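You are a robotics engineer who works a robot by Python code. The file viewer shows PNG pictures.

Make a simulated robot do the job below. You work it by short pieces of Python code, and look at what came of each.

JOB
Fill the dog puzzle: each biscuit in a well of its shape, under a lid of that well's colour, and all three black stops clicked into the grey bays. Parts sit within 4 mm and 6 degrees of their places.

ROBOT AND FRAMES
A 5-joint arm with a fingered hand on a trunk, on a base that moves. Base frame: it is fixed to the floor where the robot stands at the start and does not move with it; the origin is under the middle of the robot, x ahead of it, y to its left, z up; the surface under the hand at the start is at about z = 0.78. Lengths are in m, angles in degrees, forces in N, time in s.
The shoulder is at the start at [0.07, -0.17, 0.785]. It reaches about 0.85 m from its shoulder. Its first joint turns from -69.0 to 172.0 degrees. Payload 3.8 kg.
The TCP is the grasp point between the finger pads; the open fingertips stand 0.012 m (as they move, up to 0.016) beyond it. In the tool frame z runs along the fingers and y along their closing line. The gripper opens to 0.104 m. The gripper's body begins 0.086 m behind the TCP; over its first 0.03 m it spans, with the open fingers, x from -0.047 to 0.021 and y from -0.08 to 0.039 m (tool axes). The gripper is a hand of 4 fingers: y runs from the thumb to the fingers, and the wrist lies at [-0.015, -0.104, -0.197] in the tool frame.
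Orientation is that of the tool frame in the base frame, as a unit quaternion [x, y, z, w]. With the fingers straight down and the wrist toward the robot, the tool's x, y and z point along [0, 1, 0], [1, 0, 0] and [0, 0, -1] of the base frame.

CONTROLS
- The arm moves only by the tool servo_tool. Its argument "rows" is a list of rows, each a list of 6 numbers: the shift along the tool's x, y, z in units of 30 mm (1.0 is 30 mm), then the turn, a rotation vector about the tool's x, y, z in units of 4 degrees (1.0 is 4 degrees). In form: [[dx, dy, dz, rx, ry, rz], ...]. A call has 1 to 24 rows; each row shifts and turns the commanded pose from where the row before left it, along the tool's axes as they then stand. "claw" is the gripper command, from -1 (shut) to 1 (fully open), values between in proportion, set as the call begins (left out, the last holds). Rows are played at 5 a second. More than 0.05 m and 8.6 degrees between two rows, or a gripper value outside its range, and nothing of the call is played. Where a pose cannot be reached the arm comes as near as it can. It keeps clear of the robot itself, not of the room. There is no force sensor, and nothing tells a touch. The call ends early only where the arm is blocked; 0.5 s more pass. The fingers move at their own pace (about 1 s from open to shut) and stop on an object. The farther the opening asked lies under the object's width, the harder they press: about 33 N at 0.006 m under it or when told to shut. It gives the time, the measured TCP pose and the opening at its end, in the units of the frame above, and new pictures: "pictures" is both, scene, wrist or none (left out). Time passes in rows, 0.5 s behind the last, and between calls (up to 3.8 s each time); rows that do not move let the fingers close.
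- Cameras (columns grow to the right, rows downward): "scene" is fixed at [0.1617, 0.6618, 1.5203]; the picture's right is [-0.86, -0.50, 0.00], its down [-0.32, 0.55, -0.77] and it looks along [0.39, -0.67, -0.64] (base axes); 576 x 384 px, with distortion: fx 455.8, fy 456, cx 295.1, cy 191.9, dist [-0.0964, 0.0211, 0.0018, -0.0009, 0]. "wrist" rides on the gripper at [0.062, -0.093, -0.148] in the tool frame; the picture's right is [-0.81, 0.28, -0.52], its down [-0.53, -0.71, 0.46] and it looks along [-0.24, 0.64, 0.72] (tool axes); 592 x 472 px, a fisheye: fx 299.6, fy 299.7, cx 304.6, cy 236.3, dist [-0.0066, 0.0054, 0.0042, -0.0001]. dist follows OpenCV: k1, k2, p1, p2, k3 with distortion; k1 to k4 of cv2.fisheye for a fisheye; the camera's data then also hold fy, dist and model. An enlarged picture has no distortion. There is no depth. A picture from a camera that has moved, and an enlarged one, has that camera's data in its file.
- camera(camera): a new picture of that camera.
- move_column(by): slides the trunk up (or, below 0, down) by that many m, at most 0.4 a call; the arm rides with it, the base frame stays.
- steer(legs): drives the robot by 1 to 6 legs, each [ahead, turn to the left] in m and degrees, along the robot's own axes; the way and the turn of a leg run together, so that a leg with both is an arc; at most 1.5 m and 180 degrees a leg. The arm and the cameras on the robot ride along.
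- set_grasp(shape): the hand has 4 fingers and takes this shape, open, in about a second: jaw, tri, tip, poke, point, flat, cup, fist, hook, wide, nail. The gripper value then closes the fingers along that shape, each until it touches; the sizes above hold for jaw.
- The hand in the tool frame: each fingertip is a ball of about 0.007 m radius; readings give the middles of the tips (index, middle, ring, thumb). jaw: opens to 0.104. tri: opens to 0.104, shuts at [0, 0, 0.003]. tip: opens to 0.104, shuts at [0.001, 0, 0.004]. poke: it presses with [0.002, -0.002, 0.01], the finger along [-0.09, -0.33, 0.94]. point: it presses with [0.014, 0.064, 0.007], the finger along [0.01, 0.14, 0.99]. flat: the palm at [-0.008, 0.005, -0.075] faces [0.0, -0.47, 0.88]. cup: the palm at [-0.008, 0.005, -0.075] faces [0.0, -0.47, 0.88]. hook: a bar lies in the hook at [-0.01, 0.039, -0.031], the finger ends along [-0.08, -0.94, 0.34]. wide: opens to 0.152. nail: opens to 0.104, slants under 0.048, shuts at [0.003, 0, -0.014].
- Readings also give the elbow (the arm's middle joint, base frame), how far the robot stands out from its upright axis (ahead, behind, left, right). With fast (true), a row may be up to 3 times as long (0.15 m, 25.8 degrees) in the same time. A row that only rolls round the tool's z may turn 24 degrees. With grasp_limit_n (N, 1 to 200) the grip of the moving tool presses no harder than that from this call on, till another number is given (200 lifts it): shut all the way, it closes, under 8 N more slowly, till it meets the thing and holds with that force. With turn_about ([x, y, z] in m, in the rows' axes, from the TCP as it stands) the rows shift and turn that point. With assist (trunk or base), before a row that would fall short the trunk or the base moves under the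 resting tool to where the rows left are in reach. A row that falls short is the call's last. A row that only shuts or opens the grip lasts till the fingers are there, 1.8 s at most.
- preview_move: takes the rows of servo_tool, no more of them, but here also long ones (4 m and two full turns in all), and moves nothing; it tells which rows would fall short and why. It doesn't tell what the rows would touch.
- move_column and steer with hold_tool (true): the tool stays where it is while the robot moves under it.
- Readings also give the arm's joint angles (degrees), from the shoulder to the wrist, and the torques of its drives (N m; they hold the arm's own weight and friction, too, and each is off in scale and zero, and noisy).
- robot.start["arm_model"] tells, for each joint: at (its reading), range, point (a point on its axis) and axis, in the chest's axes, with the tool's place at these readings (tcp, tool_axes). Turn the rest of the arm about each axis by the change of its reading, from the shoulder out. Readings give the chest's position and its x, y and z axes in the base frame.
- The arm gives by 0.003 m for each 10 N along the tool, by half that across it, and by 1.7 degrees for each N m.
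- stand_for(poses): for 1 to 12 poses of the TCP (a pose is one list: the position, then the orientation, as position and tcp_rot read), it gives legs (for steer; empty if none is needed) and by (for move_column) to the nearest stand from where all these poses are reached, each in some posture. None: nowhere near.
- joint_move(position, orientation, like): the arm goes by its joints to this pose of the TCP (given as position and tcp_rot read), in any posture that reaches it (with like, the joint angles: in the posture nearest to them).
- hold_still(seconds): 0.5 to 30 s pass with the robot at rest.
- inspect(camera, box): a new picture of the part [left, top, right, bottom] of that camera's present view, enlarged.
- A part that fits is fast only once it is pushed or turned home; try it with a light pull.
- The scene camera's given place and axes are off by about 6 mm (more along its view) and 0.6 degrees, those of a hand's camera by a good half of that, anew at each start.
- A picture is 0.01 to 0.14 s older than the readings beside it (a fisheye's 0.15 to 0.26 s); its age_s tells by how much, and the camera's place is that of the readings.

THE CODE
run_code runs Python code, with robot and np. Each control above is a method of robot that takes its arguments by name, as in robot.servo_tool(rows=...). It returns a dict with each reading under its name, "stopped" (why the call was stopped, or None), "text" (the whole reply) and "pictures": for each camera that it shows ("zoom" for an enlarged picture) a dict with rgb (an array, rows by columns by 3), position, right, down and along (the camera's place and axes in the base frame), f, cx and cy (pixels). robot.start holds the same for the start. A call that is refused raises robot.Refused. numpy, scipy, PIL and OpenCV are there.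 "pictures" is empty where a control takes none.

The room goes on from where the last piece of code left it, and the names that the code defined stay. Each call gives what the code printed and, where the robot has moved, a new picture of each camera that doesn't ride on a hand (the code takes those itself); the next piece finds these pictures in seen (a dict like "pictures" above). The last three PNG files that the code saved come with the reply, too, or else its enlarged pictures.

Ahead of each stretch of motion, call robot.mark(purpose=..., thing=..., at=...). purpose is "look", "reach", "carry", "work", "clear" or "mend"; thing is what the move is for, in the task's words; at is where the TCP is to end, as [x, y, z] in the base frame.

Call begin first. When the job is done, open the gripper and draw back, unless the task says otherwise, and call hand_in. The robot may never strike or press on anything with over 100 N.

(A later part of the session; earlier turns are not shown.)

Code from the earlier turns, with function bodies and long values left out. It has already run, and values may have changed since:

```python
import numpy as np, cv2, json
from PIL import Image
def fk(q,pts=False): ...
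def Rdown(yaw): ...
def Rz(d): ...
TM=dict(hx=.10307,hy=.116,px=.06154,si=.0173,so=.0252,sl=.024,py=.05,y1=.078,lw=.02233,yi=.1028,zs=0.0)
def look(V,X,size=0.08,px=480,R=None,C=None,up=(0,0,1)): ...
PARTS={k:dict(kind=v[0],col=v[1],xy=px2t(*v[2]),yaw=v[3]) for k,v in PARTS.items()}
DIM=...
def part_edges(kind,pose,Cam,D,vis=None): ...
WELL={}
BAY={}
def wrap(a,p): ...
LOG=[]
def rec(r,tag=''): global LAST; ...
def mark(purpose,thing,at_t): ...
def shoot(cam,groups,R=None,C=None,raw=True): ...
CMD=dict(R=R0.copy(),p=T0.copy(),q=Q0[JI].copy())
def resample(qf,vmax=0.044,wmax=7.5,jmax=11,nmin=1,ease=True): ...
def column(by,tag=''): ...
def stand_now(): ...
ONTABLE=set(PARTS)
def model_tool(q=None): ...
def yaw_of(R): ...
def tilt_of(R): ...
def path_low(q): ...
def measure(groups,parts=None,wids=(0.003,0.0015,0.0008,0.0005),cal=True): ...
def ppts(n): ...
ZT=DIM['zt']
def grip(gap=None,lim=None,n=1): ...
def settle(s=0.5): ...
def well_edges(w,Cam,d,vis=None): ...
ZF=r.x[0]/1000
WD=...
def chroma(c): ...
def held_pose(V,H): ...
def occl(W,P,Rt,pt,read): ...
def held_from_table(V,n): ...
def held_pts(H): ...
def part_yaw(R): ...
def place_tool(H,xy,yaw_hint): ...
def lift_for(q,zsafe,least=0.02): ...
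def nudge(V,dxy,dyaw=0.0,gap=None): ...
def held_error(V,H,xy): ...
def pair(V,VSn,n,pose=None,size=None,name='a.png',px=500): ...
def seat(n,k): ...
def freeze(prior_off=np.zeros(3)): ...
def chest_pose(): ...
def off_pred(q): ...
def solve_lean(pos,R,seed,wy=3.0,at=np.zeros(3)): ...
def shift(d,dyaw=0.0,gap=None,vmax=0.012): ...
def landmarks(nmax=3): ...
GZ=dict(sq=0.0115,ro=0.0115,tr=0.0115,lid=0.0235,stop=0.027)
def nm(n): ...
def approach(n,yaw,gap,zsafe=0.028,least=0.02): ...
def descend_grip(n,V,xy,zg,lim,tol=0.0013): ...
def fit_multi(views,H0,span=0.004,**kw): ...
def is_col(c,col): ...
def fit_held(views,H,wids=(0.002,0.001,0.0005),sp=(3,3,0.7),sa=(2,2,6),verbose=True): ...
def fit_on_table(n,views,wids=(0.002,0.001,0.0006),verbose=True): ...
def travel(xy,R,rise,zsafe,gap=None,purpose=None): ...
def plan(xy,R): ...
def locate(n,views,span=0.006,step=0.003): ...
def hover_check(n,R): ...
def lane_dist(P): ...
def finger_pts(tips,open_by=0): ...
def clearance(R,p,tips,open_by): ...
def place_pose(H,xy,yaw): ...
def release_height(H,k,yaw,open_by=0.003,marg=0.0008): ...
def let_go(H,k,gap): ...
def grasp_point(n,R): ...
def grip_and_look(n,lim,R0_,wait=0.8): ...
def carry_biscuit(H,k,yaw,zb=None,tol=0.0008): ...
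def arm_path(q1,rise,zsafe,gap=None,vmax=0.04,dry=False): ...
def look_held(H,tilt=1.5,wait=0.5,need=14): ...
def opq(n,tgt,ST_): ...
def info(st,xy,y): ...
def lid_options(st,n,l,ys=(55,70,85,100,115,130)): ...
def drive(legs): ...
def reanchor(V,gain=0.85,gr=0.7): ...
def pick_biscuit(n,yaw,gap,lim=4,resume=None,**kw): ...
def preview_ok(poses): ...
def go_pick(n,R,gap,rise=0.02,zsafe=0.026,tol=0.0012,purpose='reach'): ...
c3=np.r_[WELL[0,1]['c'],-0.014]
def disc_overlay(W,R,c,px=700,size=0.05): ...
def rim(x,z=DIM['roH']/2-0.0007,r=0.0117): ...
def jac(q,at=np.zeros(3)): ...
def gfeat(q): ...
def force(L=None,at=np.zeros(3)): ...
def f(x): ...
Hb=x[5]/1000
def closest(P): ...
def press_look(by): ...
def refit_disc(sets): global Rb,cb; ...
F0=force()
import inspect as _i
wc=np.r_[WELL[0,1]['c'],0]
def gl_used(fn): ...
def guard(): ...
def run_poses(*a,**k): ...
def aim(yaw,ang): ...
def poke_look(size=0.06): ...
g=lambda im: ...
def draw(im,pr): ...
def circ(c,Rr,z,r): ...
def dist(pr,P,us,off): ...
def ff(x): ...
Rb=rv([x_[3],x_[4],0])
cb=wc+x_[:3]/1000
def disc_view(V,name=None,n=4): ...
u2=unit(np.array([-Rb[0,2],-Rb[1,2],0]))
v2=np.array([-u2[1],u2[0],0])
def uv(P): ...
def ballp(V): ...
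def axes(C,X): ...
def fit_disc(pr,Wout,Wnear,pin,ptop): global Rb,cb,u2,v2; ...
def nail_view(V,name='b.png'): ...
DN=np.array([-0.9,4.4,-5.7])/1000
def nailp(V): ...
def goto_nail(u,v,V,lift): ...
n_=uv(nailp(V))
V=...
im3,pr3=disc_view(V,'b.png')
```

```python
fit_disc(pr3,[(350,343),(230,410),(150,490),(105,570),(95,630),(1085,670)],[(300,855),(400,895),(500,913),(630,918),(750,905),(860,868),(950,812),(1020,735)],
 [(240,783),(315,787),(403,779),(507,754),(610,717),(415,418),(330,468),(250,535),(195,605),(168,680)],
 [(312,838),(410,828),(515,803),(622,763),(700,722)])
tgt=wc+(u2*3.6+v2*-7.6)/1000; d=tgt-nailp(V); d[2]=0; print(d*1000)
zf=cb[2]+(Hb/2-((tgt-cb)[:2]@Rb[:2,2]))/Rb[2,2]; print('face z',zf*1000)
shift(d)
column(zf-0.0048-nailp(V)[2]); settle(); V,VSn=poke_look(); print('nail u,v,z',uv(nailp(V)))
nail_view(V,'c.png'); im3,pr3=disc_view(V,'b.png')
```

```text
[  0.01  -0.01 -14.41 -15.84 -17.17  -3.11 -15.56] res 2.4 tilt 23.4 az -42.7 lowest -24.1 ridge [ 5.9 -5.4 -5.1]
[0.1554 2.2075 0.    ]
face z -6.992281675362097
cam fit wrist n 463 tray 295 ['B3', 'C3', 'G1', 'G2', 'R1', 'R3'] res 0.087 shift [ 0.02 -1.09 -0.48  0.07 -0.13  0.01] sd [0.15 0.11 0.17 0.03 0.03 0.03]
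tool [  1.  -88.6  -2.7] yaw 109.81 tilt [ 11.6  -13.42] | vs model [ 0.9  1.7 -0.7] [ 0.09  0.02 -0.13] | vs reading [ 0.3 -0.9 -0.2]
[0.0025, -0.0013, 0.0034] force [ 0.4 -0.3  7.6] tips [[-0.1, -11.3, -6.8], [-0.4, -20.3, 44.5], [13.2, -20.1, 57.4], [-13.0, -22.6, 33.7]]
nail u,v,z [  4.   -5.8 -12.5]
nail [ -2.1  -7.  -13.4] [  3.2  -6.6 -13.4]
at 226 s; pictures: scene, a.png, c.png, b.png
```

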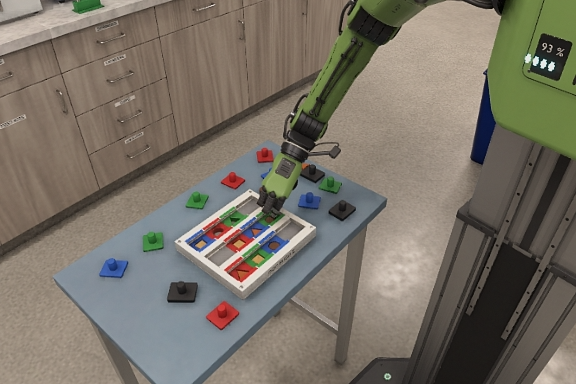

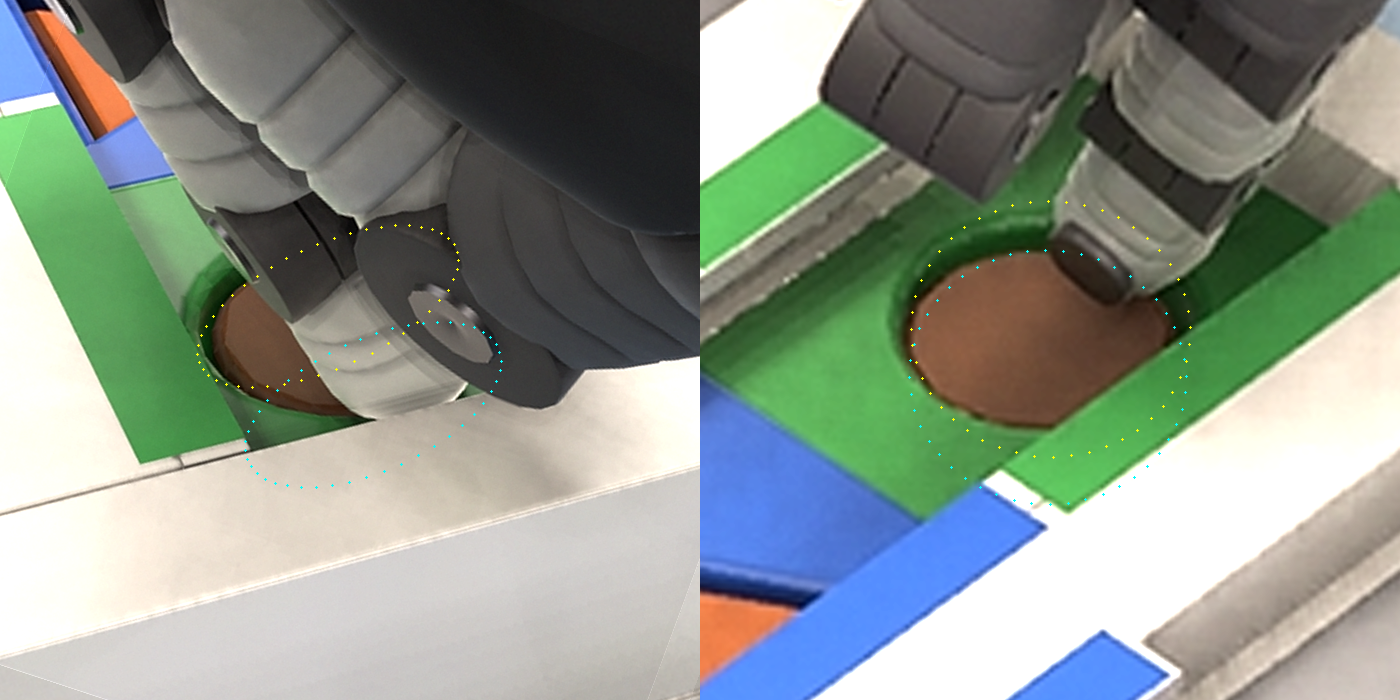

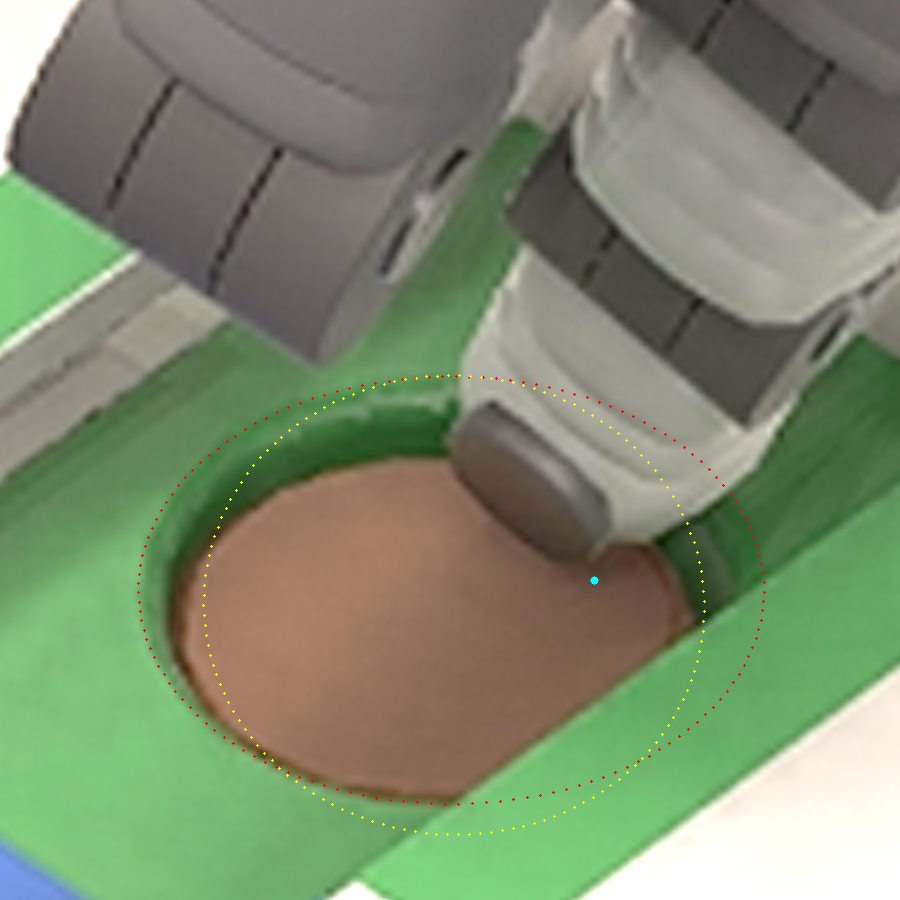

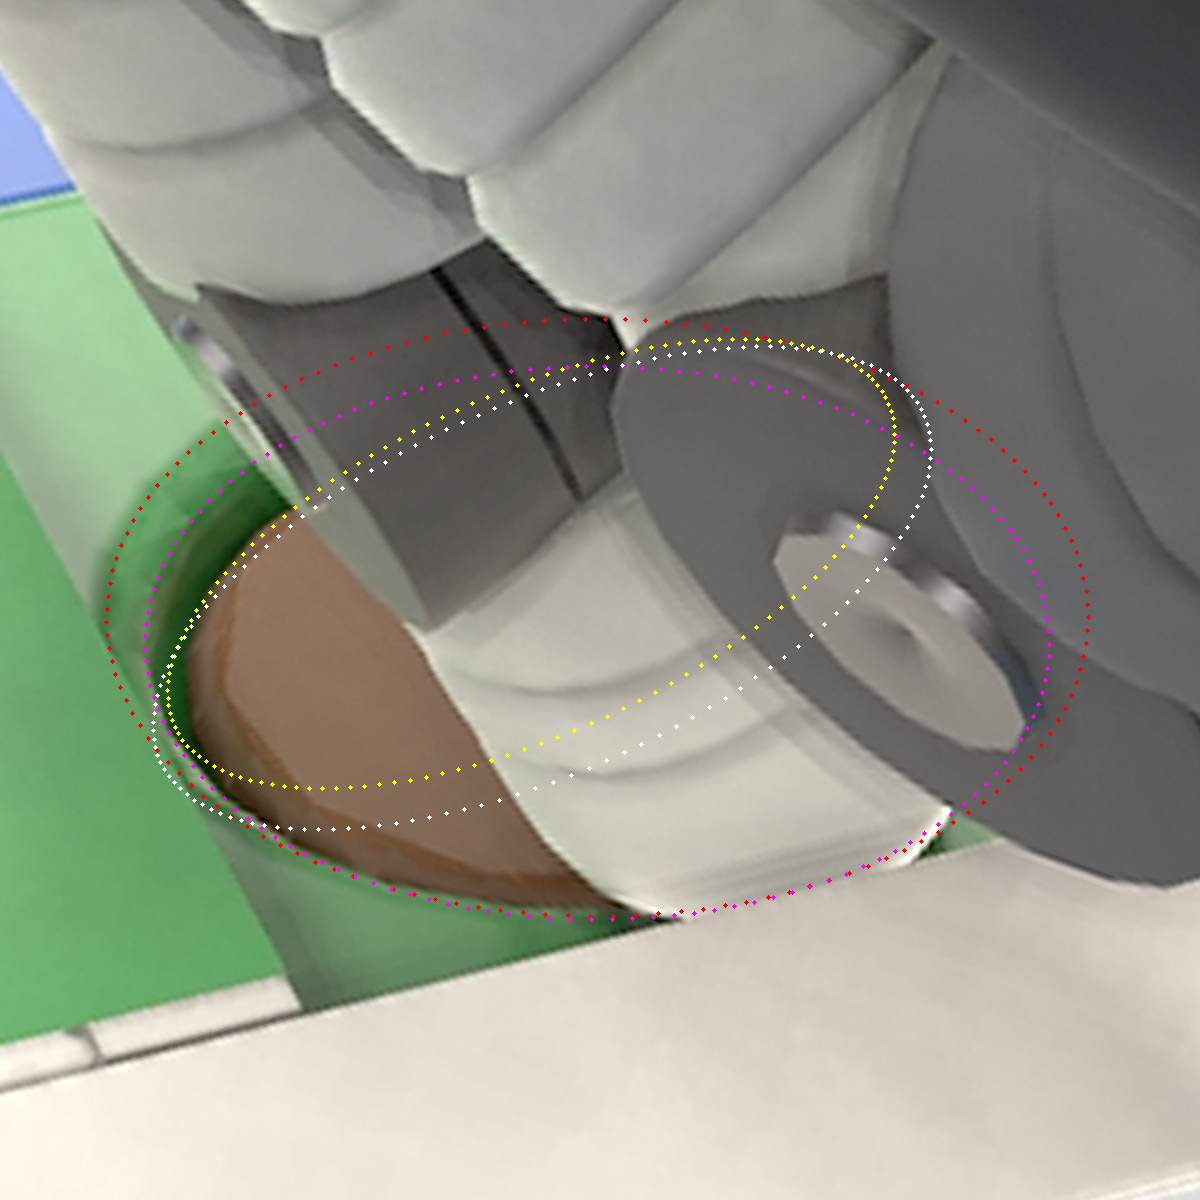

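```python
st=stand_now(); print(st,LAST['chest position'],LAST['trunk travel left (down, up)'])
print({n:(np.round(p['xy']*1000).tolist(),round(p['yaw'],1),p['col']) for n,p in PARTS.items() if p['kind'] in('lid','stop')}); print(BAY,TM,ONTABLE)
for n in('G1','B1','R3','K1','G2'): lid_options(st,n,0,ys=(55,70,80,90,100,110,120,130))
for y in(70,80,90,100,110,120): print(y,[info(st,BAY[0]+[0,-d],y) for d in(0,0.053)])
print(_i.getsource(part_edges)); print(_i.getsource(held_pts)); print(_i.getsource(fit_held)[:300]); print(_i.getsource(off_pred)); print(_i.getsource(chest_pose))
```

```text
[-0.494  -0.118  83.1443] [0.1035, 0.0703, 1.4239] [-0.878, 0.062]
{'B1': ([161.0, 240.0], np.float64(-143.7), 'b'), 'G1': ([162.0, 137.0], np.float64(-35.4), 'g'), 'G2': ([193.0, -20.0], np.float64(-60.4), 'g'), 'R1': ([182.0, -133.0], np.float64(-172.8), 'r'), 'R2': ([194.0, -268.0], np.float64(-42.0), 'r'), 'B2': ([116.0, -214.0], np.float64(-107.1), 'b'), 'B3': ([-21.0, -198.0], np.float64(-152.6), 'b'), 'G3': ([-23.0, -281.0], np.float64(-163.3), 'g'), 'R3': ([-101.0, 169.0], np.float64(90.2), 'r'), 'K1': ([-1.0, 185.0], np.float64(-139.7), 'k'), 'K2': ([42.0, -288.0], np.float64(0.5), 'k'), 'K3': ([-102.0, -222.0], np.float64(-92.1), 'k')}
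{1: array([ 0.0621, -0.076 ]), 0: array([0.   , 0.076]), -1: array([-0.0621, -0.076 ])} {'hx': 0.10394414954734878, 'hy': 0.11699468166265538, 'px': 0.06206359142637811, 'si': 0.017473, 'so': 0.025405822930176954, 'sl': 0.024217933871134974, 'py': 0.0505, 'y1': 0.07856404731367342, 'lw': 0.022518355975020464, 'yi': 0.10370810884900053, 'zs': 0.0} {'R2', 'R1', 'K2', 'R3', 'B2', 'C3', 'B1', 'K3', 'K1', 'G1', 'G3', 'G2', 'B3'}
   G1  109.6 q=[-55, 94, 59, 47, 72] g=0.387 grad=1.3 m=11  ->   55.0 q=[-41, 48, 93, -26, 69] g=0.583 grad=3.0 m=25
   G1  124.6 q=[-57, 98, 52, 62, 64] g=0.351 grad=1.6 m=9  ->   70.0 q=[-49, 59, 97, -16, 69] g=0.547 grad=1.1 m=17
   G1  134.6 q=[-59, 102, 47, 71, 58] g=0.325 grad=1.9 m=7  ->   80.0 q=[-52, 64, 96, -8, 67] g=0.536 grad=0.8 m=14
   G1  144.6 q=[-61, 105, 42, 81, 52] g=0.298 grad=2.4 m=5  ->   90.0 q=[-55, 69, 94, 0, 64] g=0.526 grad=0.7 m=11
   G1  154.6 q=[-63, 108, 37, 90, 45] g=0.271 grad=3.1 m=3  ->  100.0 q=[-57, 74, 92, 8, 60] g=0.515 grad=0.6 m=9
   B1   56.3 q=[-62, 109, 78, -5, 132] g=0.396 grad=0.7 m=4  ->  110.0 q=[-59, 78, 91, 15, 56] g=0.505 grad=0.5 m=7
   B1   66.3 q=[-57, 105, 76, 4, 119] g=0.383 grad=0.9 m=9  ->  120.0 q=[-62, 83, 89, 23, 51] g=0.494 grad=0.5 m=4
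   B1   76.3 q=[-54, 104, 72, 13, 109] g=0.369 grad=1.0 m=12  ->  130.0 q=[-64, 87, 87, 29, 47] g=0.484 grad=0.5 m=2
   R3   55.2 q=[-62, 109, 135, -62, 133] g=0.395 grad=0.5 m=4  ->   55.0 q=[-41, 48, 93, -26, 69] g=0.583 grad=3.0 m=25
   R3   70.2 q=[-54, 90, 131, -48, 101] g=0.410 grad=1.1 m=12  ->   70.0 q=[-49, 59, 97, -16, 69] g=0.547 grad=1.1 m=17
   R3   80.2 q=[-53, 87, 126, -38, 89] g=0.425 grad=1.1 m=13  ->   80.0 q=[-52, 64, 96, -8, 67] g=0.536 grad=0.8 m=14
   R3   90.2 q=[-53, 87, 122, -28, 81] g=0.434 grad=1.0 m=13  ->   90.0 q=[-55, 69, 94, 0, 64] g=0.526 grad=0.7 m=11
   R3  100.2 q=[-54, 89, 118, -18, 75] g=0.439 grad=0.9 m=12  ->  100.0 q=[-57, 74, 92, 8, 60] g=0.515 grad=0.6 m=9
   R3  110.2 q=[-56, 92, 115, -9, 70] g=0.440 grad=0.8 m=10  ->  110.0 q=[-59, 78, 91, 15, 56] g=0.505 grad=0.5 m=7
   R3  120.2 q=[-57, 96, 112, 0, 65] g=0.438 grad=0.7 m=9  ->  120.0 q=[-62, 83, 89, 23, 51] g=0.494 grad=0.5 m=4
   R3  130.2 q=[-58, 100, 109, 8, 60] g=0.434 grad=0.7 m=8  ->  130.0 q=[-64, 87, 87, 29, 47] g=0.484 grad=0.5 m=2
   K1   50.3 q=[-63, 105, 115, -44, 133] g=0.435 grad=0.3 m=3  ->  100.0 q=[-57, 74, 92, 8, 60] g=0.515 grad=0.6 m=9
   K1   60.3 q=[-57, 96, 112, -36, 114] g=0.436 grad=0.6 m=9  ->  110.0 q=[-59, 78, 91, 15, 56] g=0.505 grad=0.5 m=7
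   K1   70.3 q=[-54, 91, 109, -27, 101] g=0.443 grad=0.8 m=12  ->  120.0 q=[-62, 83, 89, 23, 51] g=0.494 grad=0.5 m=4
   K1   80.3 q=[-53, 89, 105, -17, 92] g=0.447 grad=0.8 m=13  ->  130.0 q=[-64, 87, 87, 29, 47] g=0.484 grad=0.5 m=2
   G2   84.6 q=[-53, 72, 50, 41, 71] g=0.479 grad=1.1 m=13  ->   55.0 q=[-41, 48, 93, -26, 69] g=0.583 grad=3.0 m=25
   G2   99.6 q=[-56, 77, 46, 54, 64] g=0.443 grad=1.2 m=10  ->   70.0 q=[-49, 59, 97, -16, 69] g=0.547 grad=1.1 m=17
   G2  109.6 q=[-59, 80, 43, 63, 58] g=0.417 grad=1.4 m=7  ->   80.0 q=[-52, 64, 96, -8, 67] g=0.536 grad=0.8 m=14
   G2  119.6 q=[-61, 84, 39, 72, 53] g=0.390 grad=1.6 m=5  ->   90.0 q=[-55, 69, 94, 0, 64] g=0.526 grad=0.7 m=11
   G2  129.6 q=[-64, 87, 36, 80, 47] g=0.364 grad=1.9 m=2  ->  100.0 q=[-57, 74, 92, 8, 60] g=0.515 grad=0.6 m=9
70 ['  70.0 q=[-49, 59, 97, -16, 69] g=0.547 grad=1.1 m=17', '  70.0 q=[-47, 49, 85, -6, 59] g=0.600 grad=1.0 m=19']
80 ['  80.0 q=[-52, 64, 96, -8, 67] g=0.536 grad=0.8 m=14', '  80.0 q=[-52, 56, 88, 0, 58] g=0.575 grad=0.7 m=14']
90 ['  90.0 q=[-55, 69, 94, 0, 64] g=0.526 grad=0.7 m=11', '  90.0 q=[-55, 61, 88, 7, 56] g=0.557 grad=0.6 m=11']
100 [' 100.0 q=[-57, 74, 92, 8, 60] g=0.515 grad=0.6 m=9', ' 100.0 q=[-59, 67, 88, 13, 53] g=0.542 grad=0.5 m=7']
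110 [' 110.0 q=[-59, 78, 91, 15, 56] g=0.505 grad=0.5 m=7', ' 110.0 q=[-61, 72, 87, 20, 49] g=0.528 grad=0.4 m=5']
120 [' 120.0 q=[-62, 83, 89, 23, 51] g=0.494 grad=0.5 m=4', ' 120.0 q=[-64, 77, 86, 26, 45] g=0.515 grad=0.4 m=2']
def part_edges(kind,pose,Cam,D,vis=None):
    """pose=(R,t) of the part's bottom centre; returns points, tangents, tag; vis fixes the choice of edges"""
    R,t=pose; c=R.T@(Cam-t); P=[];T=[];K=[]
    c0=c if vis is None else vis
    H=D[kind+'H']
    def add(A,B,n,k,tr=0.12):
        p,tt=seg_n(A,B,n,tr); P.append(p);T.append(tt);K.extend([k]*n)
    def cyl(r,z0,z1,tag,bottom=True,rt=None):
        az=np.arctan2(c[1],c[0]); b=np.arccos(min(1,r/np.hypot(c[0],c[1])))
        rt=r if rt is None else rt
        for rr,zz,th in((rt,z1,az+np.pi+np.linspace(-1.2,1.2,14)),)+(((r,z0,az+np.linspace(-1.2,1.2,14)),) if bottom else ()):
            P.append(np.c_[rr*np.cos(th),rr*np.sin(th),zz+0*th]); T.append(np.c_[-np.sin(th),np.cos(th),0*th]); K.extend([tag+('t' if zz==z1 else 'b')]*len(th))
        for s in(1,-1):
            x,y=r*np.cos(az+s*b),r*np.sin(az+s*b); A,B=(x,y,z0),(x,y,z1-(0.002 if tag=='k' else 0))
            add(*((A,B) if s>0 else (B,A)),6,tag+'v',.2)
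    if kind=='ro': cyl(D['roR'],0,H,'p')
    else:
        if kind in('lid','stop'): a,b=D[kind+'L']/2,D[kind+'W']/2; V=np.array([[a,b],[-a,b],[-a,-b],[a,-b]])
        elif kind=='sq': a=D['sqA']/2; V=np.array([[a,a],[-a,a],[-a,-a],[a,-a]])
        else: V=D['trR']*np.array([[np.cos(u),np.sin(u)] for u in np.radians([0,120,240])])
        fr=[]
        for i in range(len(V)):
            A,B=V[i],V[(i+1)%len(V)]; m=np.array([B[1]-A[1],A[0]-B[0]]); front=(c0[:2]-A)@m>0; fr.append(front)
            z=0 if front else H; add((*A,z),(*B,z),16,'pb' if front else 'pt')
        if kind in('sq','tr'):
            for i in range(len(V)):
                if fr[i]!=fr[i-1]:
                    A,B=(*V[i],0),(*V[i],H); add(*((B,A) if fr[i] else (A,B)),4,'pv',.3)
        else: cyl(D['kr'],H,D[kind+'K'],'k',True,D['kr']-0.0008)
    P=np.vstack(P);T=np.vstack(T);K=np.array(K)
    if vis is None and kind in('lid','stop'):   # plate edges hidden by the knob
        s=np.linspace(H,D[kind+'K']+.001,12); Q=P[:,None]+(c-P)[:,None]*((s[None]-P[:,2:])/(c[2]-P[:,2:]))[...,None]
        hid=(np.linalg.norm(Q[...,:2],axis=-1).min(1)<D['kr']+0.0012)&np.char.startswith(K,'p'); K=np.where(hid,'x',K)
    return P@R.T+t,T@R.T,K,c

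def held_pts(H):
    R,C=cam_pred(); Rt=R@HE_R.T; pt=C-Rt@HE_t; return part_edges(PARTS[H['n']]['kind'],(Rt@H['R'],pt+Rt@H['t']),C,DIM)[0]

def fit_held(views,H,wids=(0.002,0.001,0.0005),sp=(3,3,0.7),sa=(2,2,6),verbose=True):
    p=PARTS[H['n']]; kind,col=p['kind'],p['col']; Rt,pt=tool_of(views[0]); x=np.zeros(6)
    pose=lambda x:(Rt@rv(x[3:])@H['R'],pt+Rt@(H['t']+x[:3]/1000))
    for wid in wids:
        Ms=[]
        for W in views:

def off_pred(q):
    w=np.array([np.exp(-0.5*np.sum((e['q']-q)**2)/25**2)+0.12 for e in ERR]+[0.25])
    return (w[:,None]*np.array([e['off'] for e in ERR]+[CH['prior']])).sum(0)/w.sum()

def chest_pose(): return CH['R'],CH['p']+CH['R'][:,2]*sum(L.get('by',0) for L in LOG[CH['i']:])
at 226 s; pictures: none, as the robot has not moved
```

```python
mark('clear','round biscuit',model_tool()[1]+[0,0,0.04])
column(0.04)
r=rec(robot.set_grasp(shape='tri'),'shape'); print(r['fingertips']); settle()
V=measure([(c3,98)]+landmarks()); reanchor(V,0.6,0.5)
pose=(Rz(0),np.r_[WELL[0,1]['c'],WD['zb']]); VSn=shoot('scene',[(pose[1],96)],raw=False); pair(V,VSn,'C1',pose,size=0.05,px=600)
```

```text
[[0.0067, 0.0535, 0.0053], [-0.0092, 0.0511, 0.0036], [-0.0252, -0.0068, -0.0564], [0.0001, -0.0563, 0.0025]]
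cam fit wrist n 549 tray 349 ['B3', 'C3', 'G2', 'K1', 'K3', 'R1', 'R3'] res 0.086 shift [ 0.03 -0.03  0.51  0.02 -0.04 -0.17] sd [0.17 0.13 0.2  0.04 0.04 0.03]
tool [  0.7 -88.6  36.9] yaw 109.54 tilt [ 11.62 -13.83] | vs model [ 0.6  1.6 -1.2] [ 0.18 -0.34 -0.45] | vs reading [ 0.5 -0.2  0.6]
re-anchored by [ 2.   0.3 -1.4] [-0.31 -0.22 -0.45] left [ 0.  -0.  -0.1  0.2  0.1  0.2]
at 229 s; pictures: scene, a.png
```

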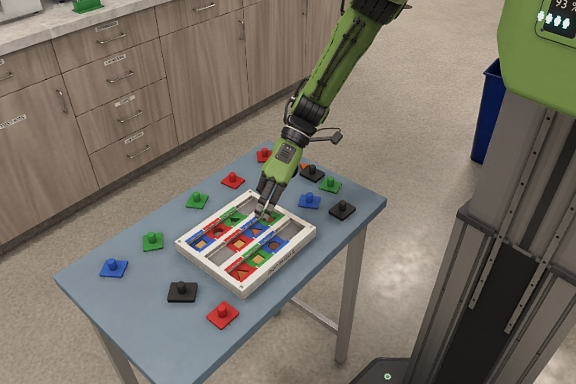

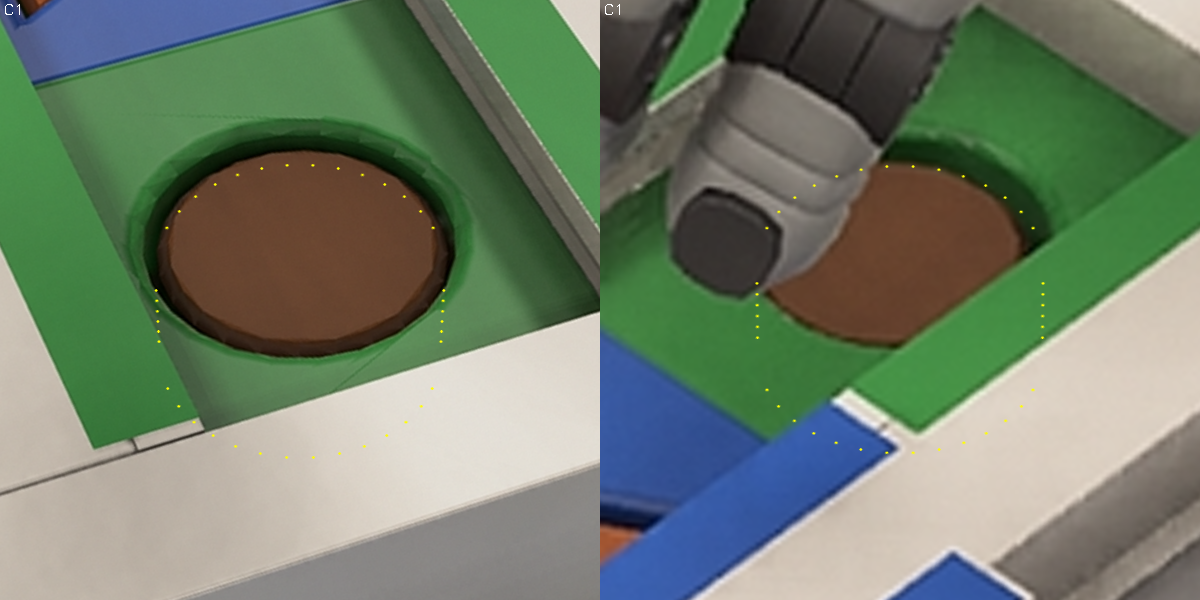

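```python
def pick_yaw(n,yplace,alt=False):
    d=wrap(90-PARTS[n]['yaw'],180)
    if alt: d-=180*np.sign(d)
    return yplace-d
def reach_knob(n,yaw,rise=0.0,zsafe=0.036):
    Rg=Rdown(yaw); V=go_pick(n,Rg,0.025,rise=rise,zsafe=zsafe,tol=0.002)
    V,e=hover_check(n,Rg); dz=ZT+GZ[PARTS[n]['kind']]-V['pt'][2]; print('dz %.1f'%(dz*1000),LAST['fingertips']); return Rg,V,e,dz
Rg,V,e,dz=reach_knob('G1',pick_yaw('G1',75),rise=0.005)
VSn=shoot('scene',[(V['pt'],96)],raw=False); pair(V,VSn,'G1')
```

```text
path rows 12 extra 0.00 lean 17.8
Traceback (most recent call last):
  File "code48", line 27, in travel
    arm_path(q,rise,zsafe,gap)
    ~~~~~~~~^^^^^^^^^^^^^^^^^^
  File "code65", line 16, in arm_path
    if not dry: run_poses([fk(u) for u in QS],q1,gap)
                ~~~~~~~~~^^^^^^^^^^^^^^^^^^^^^^^^^^^^
  File "code109", line 14, in run_poses
    guard(); return _run_poses(*a,**k)
                    ~~~~~~~~~~^^^^^^^^
  File "code83", line 6, in run_poses
    ok,why=preview_ok(poses); assert ok,why
                                     ^^
AssertionError: row 5, 8, 9, 10, 11 (row 5: the arm can't take that pose from this posture; short by 0.01 m and 1.0 degrees; another posture of the arm reaches the last pose; with assist the robot looks for a place from which the rows are in reach)
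at 229 s; pictures: scene
```

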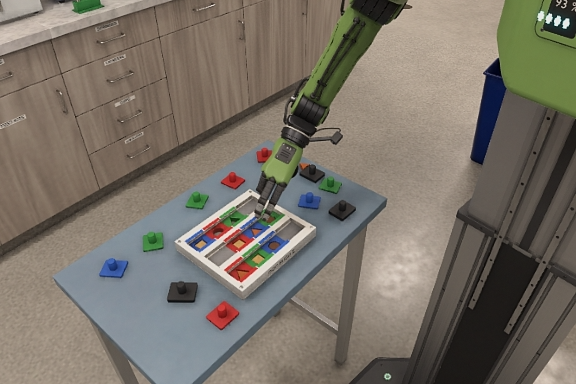

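```python
def try_path(q1,vmax=0.04,via=None,rmax=7.0,jm=10):
    qa=CMD['q'].copy(); fn=(lambda s:qa+(q1-qa)*s) if via is None else (lambda s:(1-s)**2*qa+2*s*(1-s)*via+s*s*q1)
    QS=resample(fn,vmax,rmax,jm,1); ok,why=preview_ok([fk(u) for u in QS]); return len(QS),ok,why,QS
for yp in(60,70,75,80):
    Rg=Rdown(pick_yaw('G1',yp)); q1,z=plan(grasp_point('G1',Rg),Rg); n_,ok,why,QS=try_path(q1); print(yp,np.round(q1),'z %.3f'%z,n_,ok,why)
    if yp==75: print(np.round(QS))
    print('   slow',try_path(q1,0.025)[:3])
```

```text
60 [-56.  95.  56.  52.  69.] z 0.279 12 False row 6, 8, 10, 11 (row 6: the arm can't take that pose from this posture; short by 0.012 m and 1.0 degrees; another posture of the arm reaches the last pose; with assist the robot looks for a place from which the rows are in reach)
   slow (17, True, None)
70 [-57.  98.  52.  62.  64.] z 0.304 12 False row 5, 8, 10, 11 (row 5: the arm can't take that pose from this posture; short by 0.01 m and 1.0 degrees; another posture of the arm reaches the last pose; with assist the robot looks for a place from which the rows are in reach)
   slow (18, True, None)
75 [-58. 100.  50.  67.  61.] z 0.317 12 False row 5, 8, 10, 11 (row 5: the arm can't take that pose from this posture; short by 0.01 m and 1.0 degrees; another posture of the arm reaches the last pose; with assist the robot looks for a place from which the rows are in reach)
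[[-51.  45.  62.  38.  15.]
 [-52.  50.  61.  40.  20.]
 [-52.  56.  59.  43.  24.]
 [-53.  61.  58.  46.  29.]
 [-54.  67.  57.  49.  33.]
 [-54.  72.  56.  52.  38.]
 [-55.  77.  55.  55.  42.]
 [-56.  83.  53.  58.  47.]
 [-56.  89.  52.  61.  52.]
 [-57.  94.  51.  64.  56.]
 [-58.  98.  50.  66.  59.]
 [-58. 100.  50.  67.  61.]]
   slow (19, True, None)
80 [-59. 101.  47.  72.  58.] z 0.331 13 False row 5, 8, 9, 10, 11, 12 (row 5: the arm can't take that pose from this posture; short by 0.012 m and 1.0 degrees; another posture of the arm reaches the last pose; with assist the robot looks for a place from which the rows are in reach)
   slow (19, True, None)
at 229 s; pictures: scene
```

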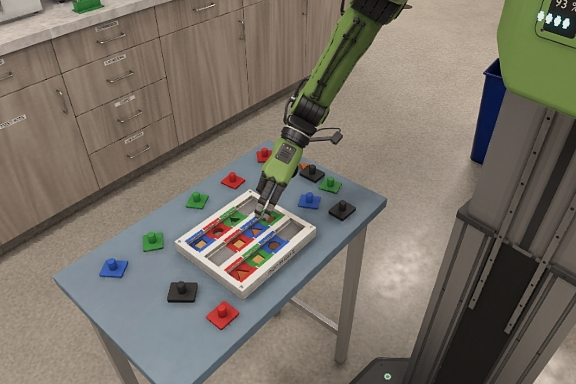

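```python
def run_fn(fn,q1,gap=None,lim=None,vmax=0.04,nmin=1,tag=''):
    why=None
    for k in(1,.8,.62,.45,.33):
        QS=resample(fn,vmax*k,7.0*max(k,.6),10*max(k,.5),nmin); poses=[fk(u) for u in QS]
        if len(poses)==1: break
        ok,why=preview_ok(poses)
        if ok: break
    else: raise AssertionError(why)
    if len(poses)>24:
        run_poses(poses[:24],QS[23],gap,lim,tag); return run_poses(poses[24:],q1,tag=tag)
    return run_poses(poses,q1,gap,lim,tag)
def arm_to(q,gap=None,lim=None,vmax=0.04,nmin=1,tag=''):
    qa=CMD['q'].copy(); return run_fn(lambda s:qa+(q-qa)*s,q,gap,lim,vmax,nmin,tag)
def arm_path(q1,rise,zsafe,gap=None,vmax=0.04,dry=False):
    Ra,A=model_tool(); qa=CMD['q'].copy(); _,B=model_tool(q1)
    def fine(Q):
        P=np.array([model_tool(q)[1] for q in Q]); far=np.linalg.norm(P[:,:2]-A[:2],axis=1)>0.02
        return not far.any() or P[far,2].min()>=min(zsafe,B[2])-0.002
    Q=[qa+(q1-qa)*u for u in np.linspace(0,1,41)]; extra=-1
    if rise>0.006 or not fine(Q):
      for extra in np.arange(0,0.09,0.01):
        r1=rise+extra*.6; Q=[qa]
        for u in np.linspace(0,1,5)[1:]: Q.append(solve_lean(A+[0,0,r1*u],Ra,Q[-1],wy=0.6))
        q2=solve_lean(A+[0,0,r1+0.015+extra],Ra,Q[-1],wy=0.6); qs=Q[-1]
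        Q+=[(1-u)**2*qs+2*u*(1-u)*q2+u*u*q1 for u in np.linspace(0,1,41)[1:]]
        if fine(Q): break
      else: raise AssertionError('no path')
    Q=np.array(Q); lean=max(np.degrees(np.arccos(-model_tool(q)[0][2,2].clip(-1,1))) for q in Q); s=np.linspace(0,1,len(Q))
    print('path extra %.2f lean %.1f'%(extra,lean)); assert lean<25
    if not dry: run_fn(lambda u:np.array([np.interp(u,s,Q[:,j]) for j in range(5)]),q1,gap,vmax=vmax)
Rg,V,e,dz=reach_knob('G1',pick_yaw('G1',75),rise=0.0)
VSn=shoot('scene',[(V['pt'],96)],raw=False); pair(V,VSn,'G1')
```

```text
path extra -1.00 lean 17.8
cam fit wrist n 830 tray 606 ['B1', 'C3', 'G2', 'K1', 'R1', 'R3'] res 0.079 shift [-0.52  1.28 -0.05 -0.05 -0.1  -0.11] sd [0.47 0.51 0.22 0.06 0.06 0.02]
tool [162.2 136.8 316.5] yaw 129.61 tilt [ 0.16 -0.01] | vs model [-0.6  1.3 -1.1] [ 0.15 -0.    0.02] | vs reading [-0.   1.2 -0.2]
   G1 wrist [84] moved [ 0.96 -0.09  0.35] res 0.19
to go [ 0.5 -0.5] in tool axes [-0.1 -0.7]
cam fit wrist n 451 tray 397 ['G2', 'K1', 'R3'] res 0.062 shift [-0.05  0.25  1.97  0.17 -0.08 -0.12] sd [0.1  0.21 0.23 0.06 0.05 0.03]
tool [162.  135.8  -3.3] yaw 129.60 tilt [0.38 0.01] | vs model [-0.8  0.3 -0.5] [0.37 0.01 0.01] | vs reading [0.4 0.7 2.3]
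   G1 wrist [45] moved [ 0.9  -0.46  0.44] res 0.07
to go [0.8 0.5] in tool axes [-1.  -0.1]
dz -0.6 [[0.0095, 0.0199, 0.0039], [-0.0094, 0.0191, 0.0034], [-0.0254, -0.0061, -0.0547], [0.0004, -0.0193, 0.0031]]
at 237 s; pictures: scene, a.png
```

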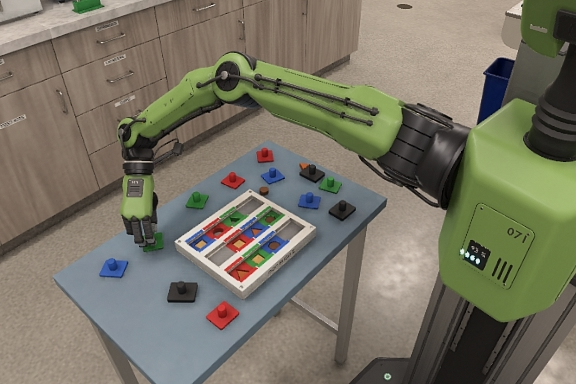

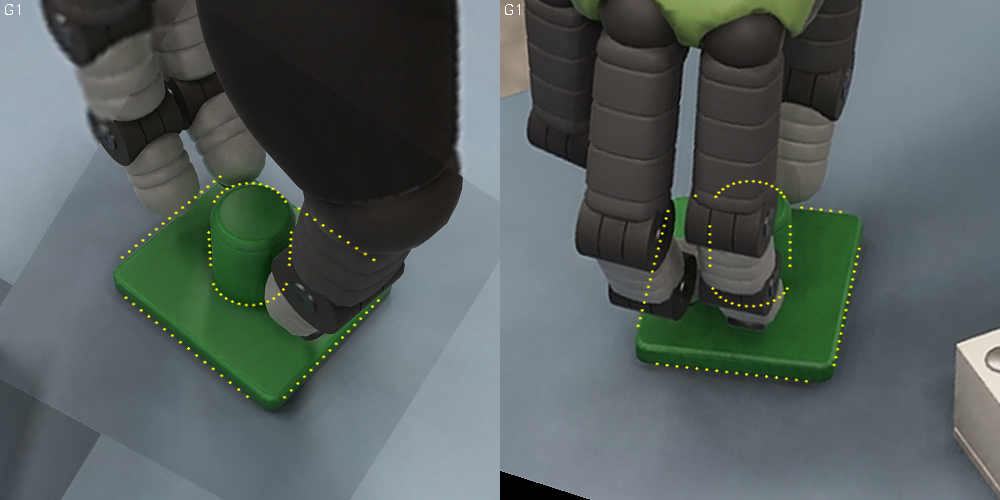

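```python
PARTS['G1'].update(xy=V['part'][0],yaw=V['part'][1])
V,H=grip_and_look('G1',6,Rg,wait=0.5)
print(held_error(V,H,PARTS['G1']['xy']))
```

```text
grip: t 238.5 gap 0.011 tips [[0.0095, 0.0113, 0.0043], [-0.0089, 0.0129, 0.0041], [-0.0254, -0.0061, -0.0547], [0.0001, -0.0152, 0.0036]] None
cam fit wrist n 475 tray 396 ['G2', 'K1', 'R3'] res 0.068 shift [-0.16 -0.91 -0.15  0.22 -0.05 -0.11] sd [0.11 0.19 0.23 0.05 0.05 0.03]
tool [161.7 135.7  -3.4] yaw 129.61 tilt [0.43 0.04] | vs model [-1.1  0.2 -0.6] [0.43 0.05 0.01] | vs reading [ 0.2 -0.3  0.3]
gap 0.0109 [[0.0075, 0.0129, 0.0036], [-0.0076, 0.0126, 0.004], [0.0001, -0.0137, 0.0027]]
held G1 n [48, 41] good 85 res 0.042 t [-1.34  1.9  24.56] change [-0.    2.17  0.51  0.31 -0.24  4.19] sd [0.12 0.13 0.16 0.41 0.53 0.39]
part [161.51 138.22 -27.96] to go [ 1.38 -1.68] yaw -50.84 tilt [-0.3  0.1]
(array([ 0.0014, -0.0017]), np.float64(-50.84229378113949), np.float64(-0.027957925536632827))
at 239 s; pictures: scene, a.png
```

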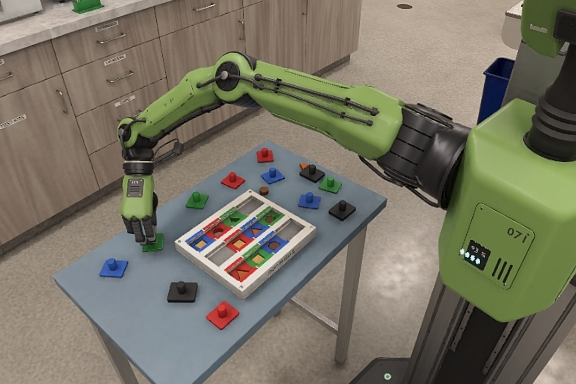

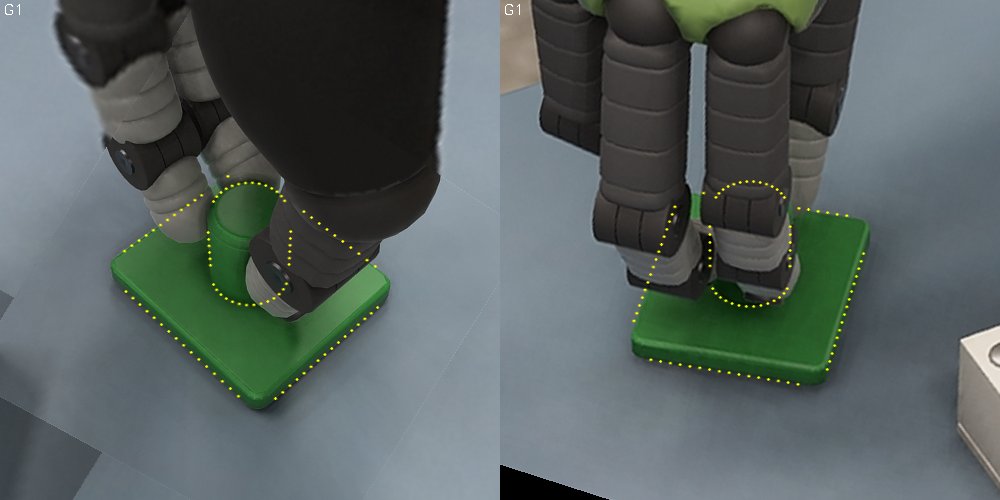

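```python
BAYC={l:np.array([l*TM['px'],(-1 if l else 1)*(TM['yi']-TM['y1']+2.5*TM['py'])/1+0]) for l in(-1,0,1)}
for l in BAYC: BAYC[l][1]=(-1 if l else 1)*(TM['yi']+(2.5*TM['py']-TM['y1']))/2
print(BAYC)
def over_bay(H,l,yaw,zb=0.009,zsafe=None):
    n=H['n']; R,p=place_pose(H,BAYC[l],yaw); print('yaw %.1f'%yaw_of(R)); mark('carry',nm(n),p+[0,0,ZF])
    travel(p[:2],R,0.03,p[2]+(zsafe or zb)); V,H=look_held(H); e,ey,z=held_error(V,H,BAYC[l]); return V,H,e,ey,z
V,H,e,ey,z=over_bay(H,0,75)
```

```text
{-1: array([-0.0621, -0.0757]), 0: array([0.    , 0.0757]), 1: array([ 0.0621, -0.0757])}
yaw 78.8
cam fit wrist n 506 tray 350 ['G2', 'K1', 'R3'] res 0.068 shift [-0.46 -0.97 -0.24  0.26 -0.18 -0.02] sd [0.17 0.3  0.17 0.09 0.05 0.02]
tool [-2.6 74.5 33.5] yaw 78.60 tilt [ 0.37 -0.3 ] | vs model [-1.4  1.  -0.7] [ 0.36 -0.3  -0.17] | vs reading [ 0.  -0.3  0.4]
held G1 n [37, 51] good 87 res 0.035 t [-2.08  1.45 24.75] change [-0.73 -0.45  0.19  0.19 -1.31 -0.32] sd [0.17 0.16 0.16 0.53 0.6  0.64]
part [-0.1  75.63  8.75] to go [0.1  0.06] yaw -0.13 tilt [-1.4  0.7]
at 246 s; pictures: scene, a.png
```

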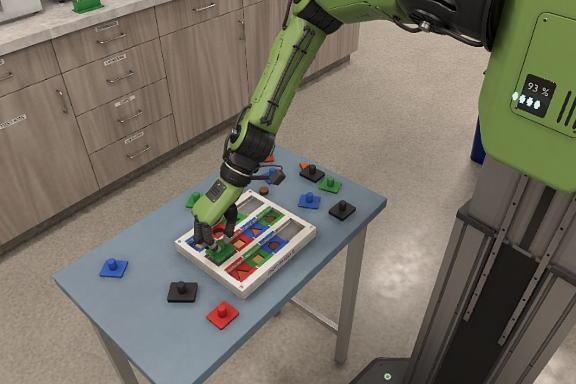

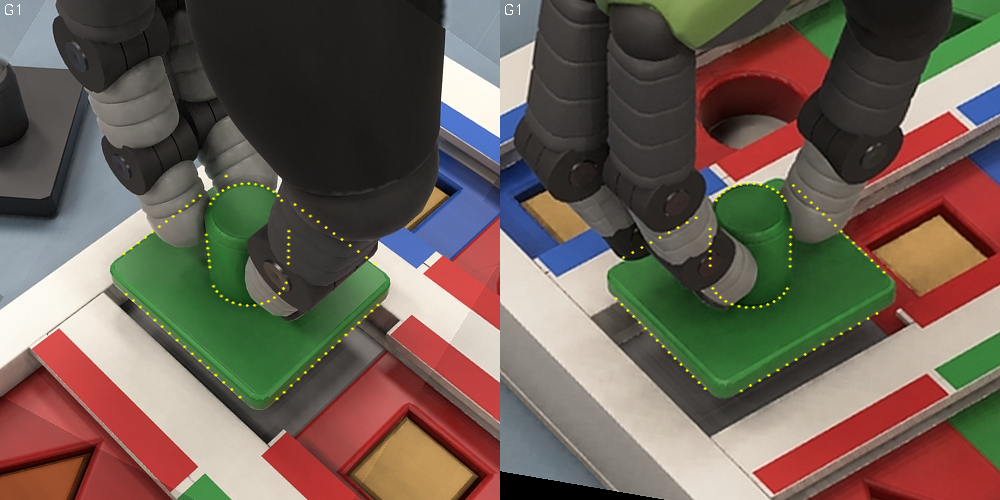

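```python
column(ZF+0.0006-z); V,H=look_held(H); e,ey,z=held_error(V,H,BAYC[0]); print(np.round(force()-F0,1),LAST['finger_gap'])
```

```text
cam fit wrist n 496 tray 336 ['G2', 'K1', 'R3'] res 0.066 shift [-2.94 -0.29 -0.42  0.06 -0.25 -0.07] sd [0.14 0.22 0.17 0.07 0.05 0.03]
tool [-2.7 74.6 14.8] yaw 78.66 tilt [ 0.29 -0.37] | vs model [-1.5  1.2 -0.8] [ 0.29 -0.36 -0.11] | vs reading [-2.2 -0.2  0. ]
held G1 n [18, 32] good 33 res 0.068 t [-3.88  0.09 24.4 ] change [-1.81 -1.36 -0.35  0.12  0.47 -0.12] sd [0.7  0.3  0.48 0.84 1.39 1.21]
part [ 1.31 74.07 -9.57] to go [-1.31  1.63] yaw -0.32 tilt [-1.   0.8]
[ 2.2 -4.6 12.2] 0.0101
at 247 s; pictures: scene, a.png
```

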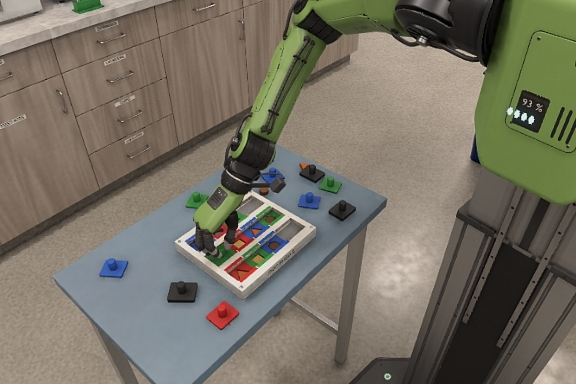

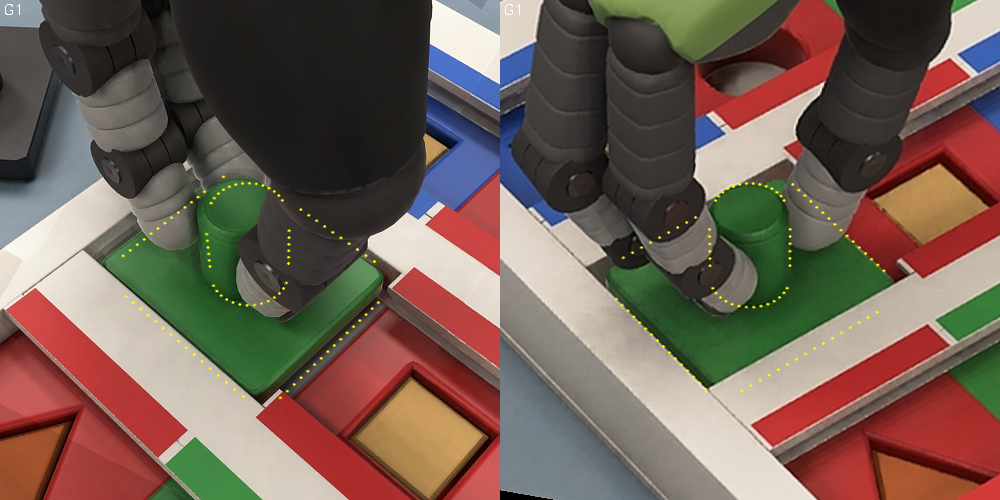

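```python
def top_edges(kind,pose,inset=0.0004):
    R,t=pose; a,b,h=DIM[kind+'L']/2-inset,DIM[kind+'W']/2-inset,DIM[kind+'H']-inset; Vv=np.array([[a,b,h],[-a,b,h],[-a,-b,h],[a,-b,h]])
    P=[Vv[i]+(Vv[(i+1)%4]-Vv[i])*s for i in range(4) for s in np.linspace(.08,.92,14)]
    A=np.linspace(0,2*np.pi,24,endpoint=False); r=DIM['kr']-.0008
    P+=list(np.c_[r*np.cos(A),r*np.sin(A),DIM[kind+'K']+0*A]); return np.array(P)@R.T+t
def lane_pose(l,y,z=None): return Rz(90),np.array([l*TM['px'],y,ZF if z is None else z])
def lane_pic(views,items,X,size=0.09,px=700,name='a.png',gain=1.3):
    out=[]
    for W in views:
        im,pr=look(W,X,size,px); im=np.clip(im*gain,0,255).astype(np.uint8)
        for kind,pose in items:
            for u in pr(top_edges(kind,pose)): cv2.circle(im,(int(round(u[0]*16)),int(round(u[1]*16))),18,(255,255,0),-1,cv2.LINE_AA,4)
        out.append(im)
    Image.fromarray(np.hstack(out)).save(name)
VSn=shoot('scene',[(top_edges('lid',lane_pose(0,.0757)),96)],raw=False)
lane_pic([V,VSn],[('lid',lane_pose(0,.0757))],np.r_[BAYC[0],0])
print([ (L['t'],np.round(force(L),1)) for L in LOG[-4:]],F0)
```

```text
[(245.2, array([-0.8, -5.9,  9.8])), (245.7, array([-0.4, -0.6, -0.8])), (246.4, array([ 0.8, -4.5,  6.5])), (246.9, array([ 1.3, -4.5,  7.6]))] [-0.9307  0.1415 -4.6054]
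at 247 s; pictures: a.png
```

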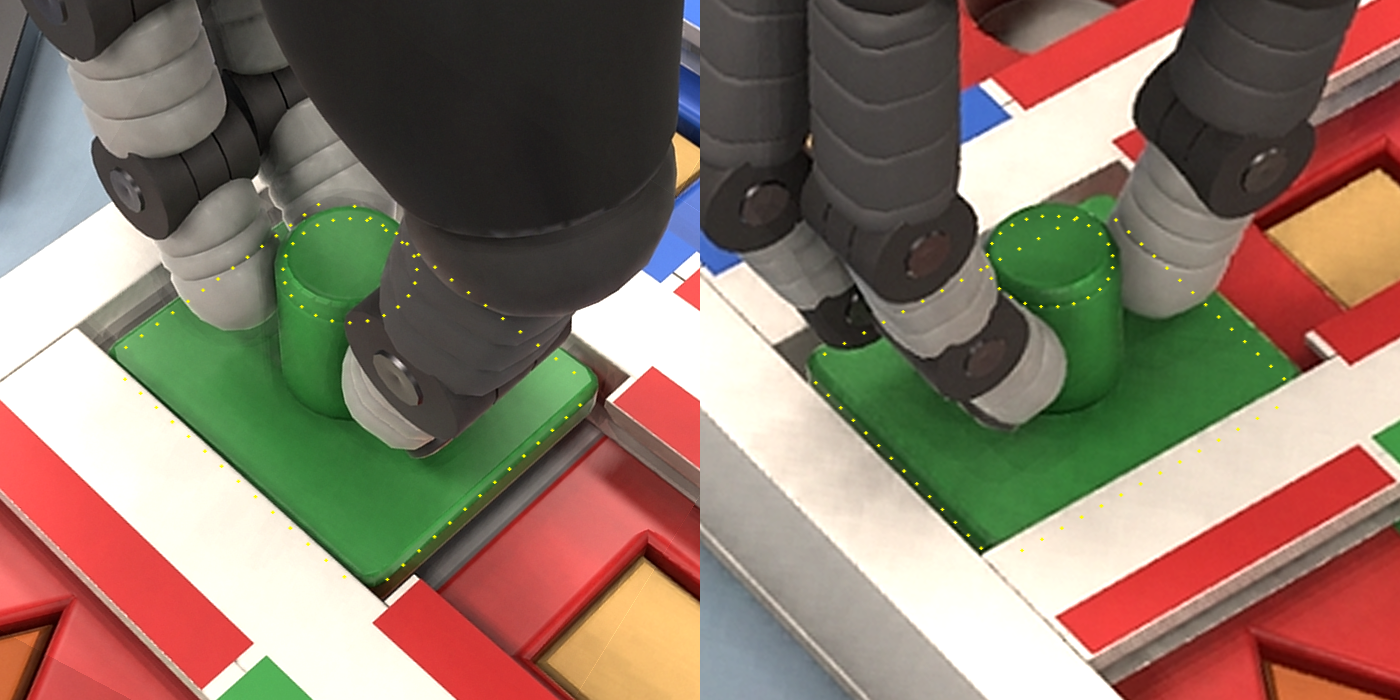

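```python
def push_path(l,ygoal,off,at,wy=0.4,n=9):
    Rm,pm=model_tool(); p0=pm+Rm@at; p1=np.array([l*TM['px']-off[0],ygoal-off[1],p0[2]]); Q=[CMD['q'].copy()]; Rg=Rdown(yaw_of(Rm))
    for s in np.linspace(0,1,n)[1:]:
        p=p0+(p1-p0)*s; p[0]=p0[0]+(p1[0]-p0[0])*min(1,s*4); Q.append(solve_lean(p,Rg,Q[-1],wy=wy,at=at))
    Q=np.array(Q); R1,pe=model_tool(Q[-1]); print('push: yaw %.1f -> %.1f'%(yaw_of(Rm),yaw_of(R1)),'tilt',np.round(tilt_of(R1),1),'q',np.round(Q[-1]),'from',np.round((p0+off)*1000,1)); return Q
def run_Q(Q,vmax=0.014,gap=None):
    s=np.linspace(0,1,len(Q)); run_fn(lambda u:np.array([np.interp(u,s,Q[:,j]) for j in range(5)]),Q[-1],gap,vmax=vmax)
AT={0:np.array([0,.0032,.0035])}
Q=push_path(0,0.0225,V['off'],AT[0],wy=0.25)
mark('work','green lid',np.array([0,0.020,0.014]))
grip(0.017); run_Q(Q); settle()
V=measure([(top_edges('lid',lane_pose(0,.0225)),130)]+landmarks()); VSn=shoot('scene',[(top_edges('lid',lane_pose(0,.0225)),96)],raw=False)
print(np.round(force(),1),LAST['fingertips'])
lane_pic([V,VSn],[('lid',lane_pose(0,.0225))],np.array([0,.03,0]))
```

```text
push: yaw 78.8 -> 98.3 tilt [-1.6  1.8] q [-60.  68.  88.  14.  56.] from [-2.1 77.8 11.3]
grip: t 248.2 gap 0.016 tips [[0.0097, 0.0165, 0.0034], [-0.0094, 0.0158, 0.004], [-0.0244, -0.0069, -0.0569], [0.0002, -0.017, 0.0031]] None
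cam fit wrist n 547 tray 423 ['G2', 'K1', 'R3'] res 0.064 shift [-0.51 -1.2  -0.82  0.2  -0.09 -0.06] sd [0.19 0.21 0.13 0.07 0.06 0.02]
tool [ 1.4 18.5 14.7] yaw 98.27 tilt [-1.09  1.56] | vs model [-0.7  0.3 -0.9] [ 0.48 -0.2  -0.07] | vs reading [-0.2 -0.7 -0.4]
[-0.6  0.6 -4. ] [[0.0083, 0.0156, 0.0047], [-0.0094, 0.0158, 0.004], [-0.0244, -0.0067, -0.0549], [0.0002, -0.017, 0.0031]]
at 250 s; pictures: scene, a.png
```

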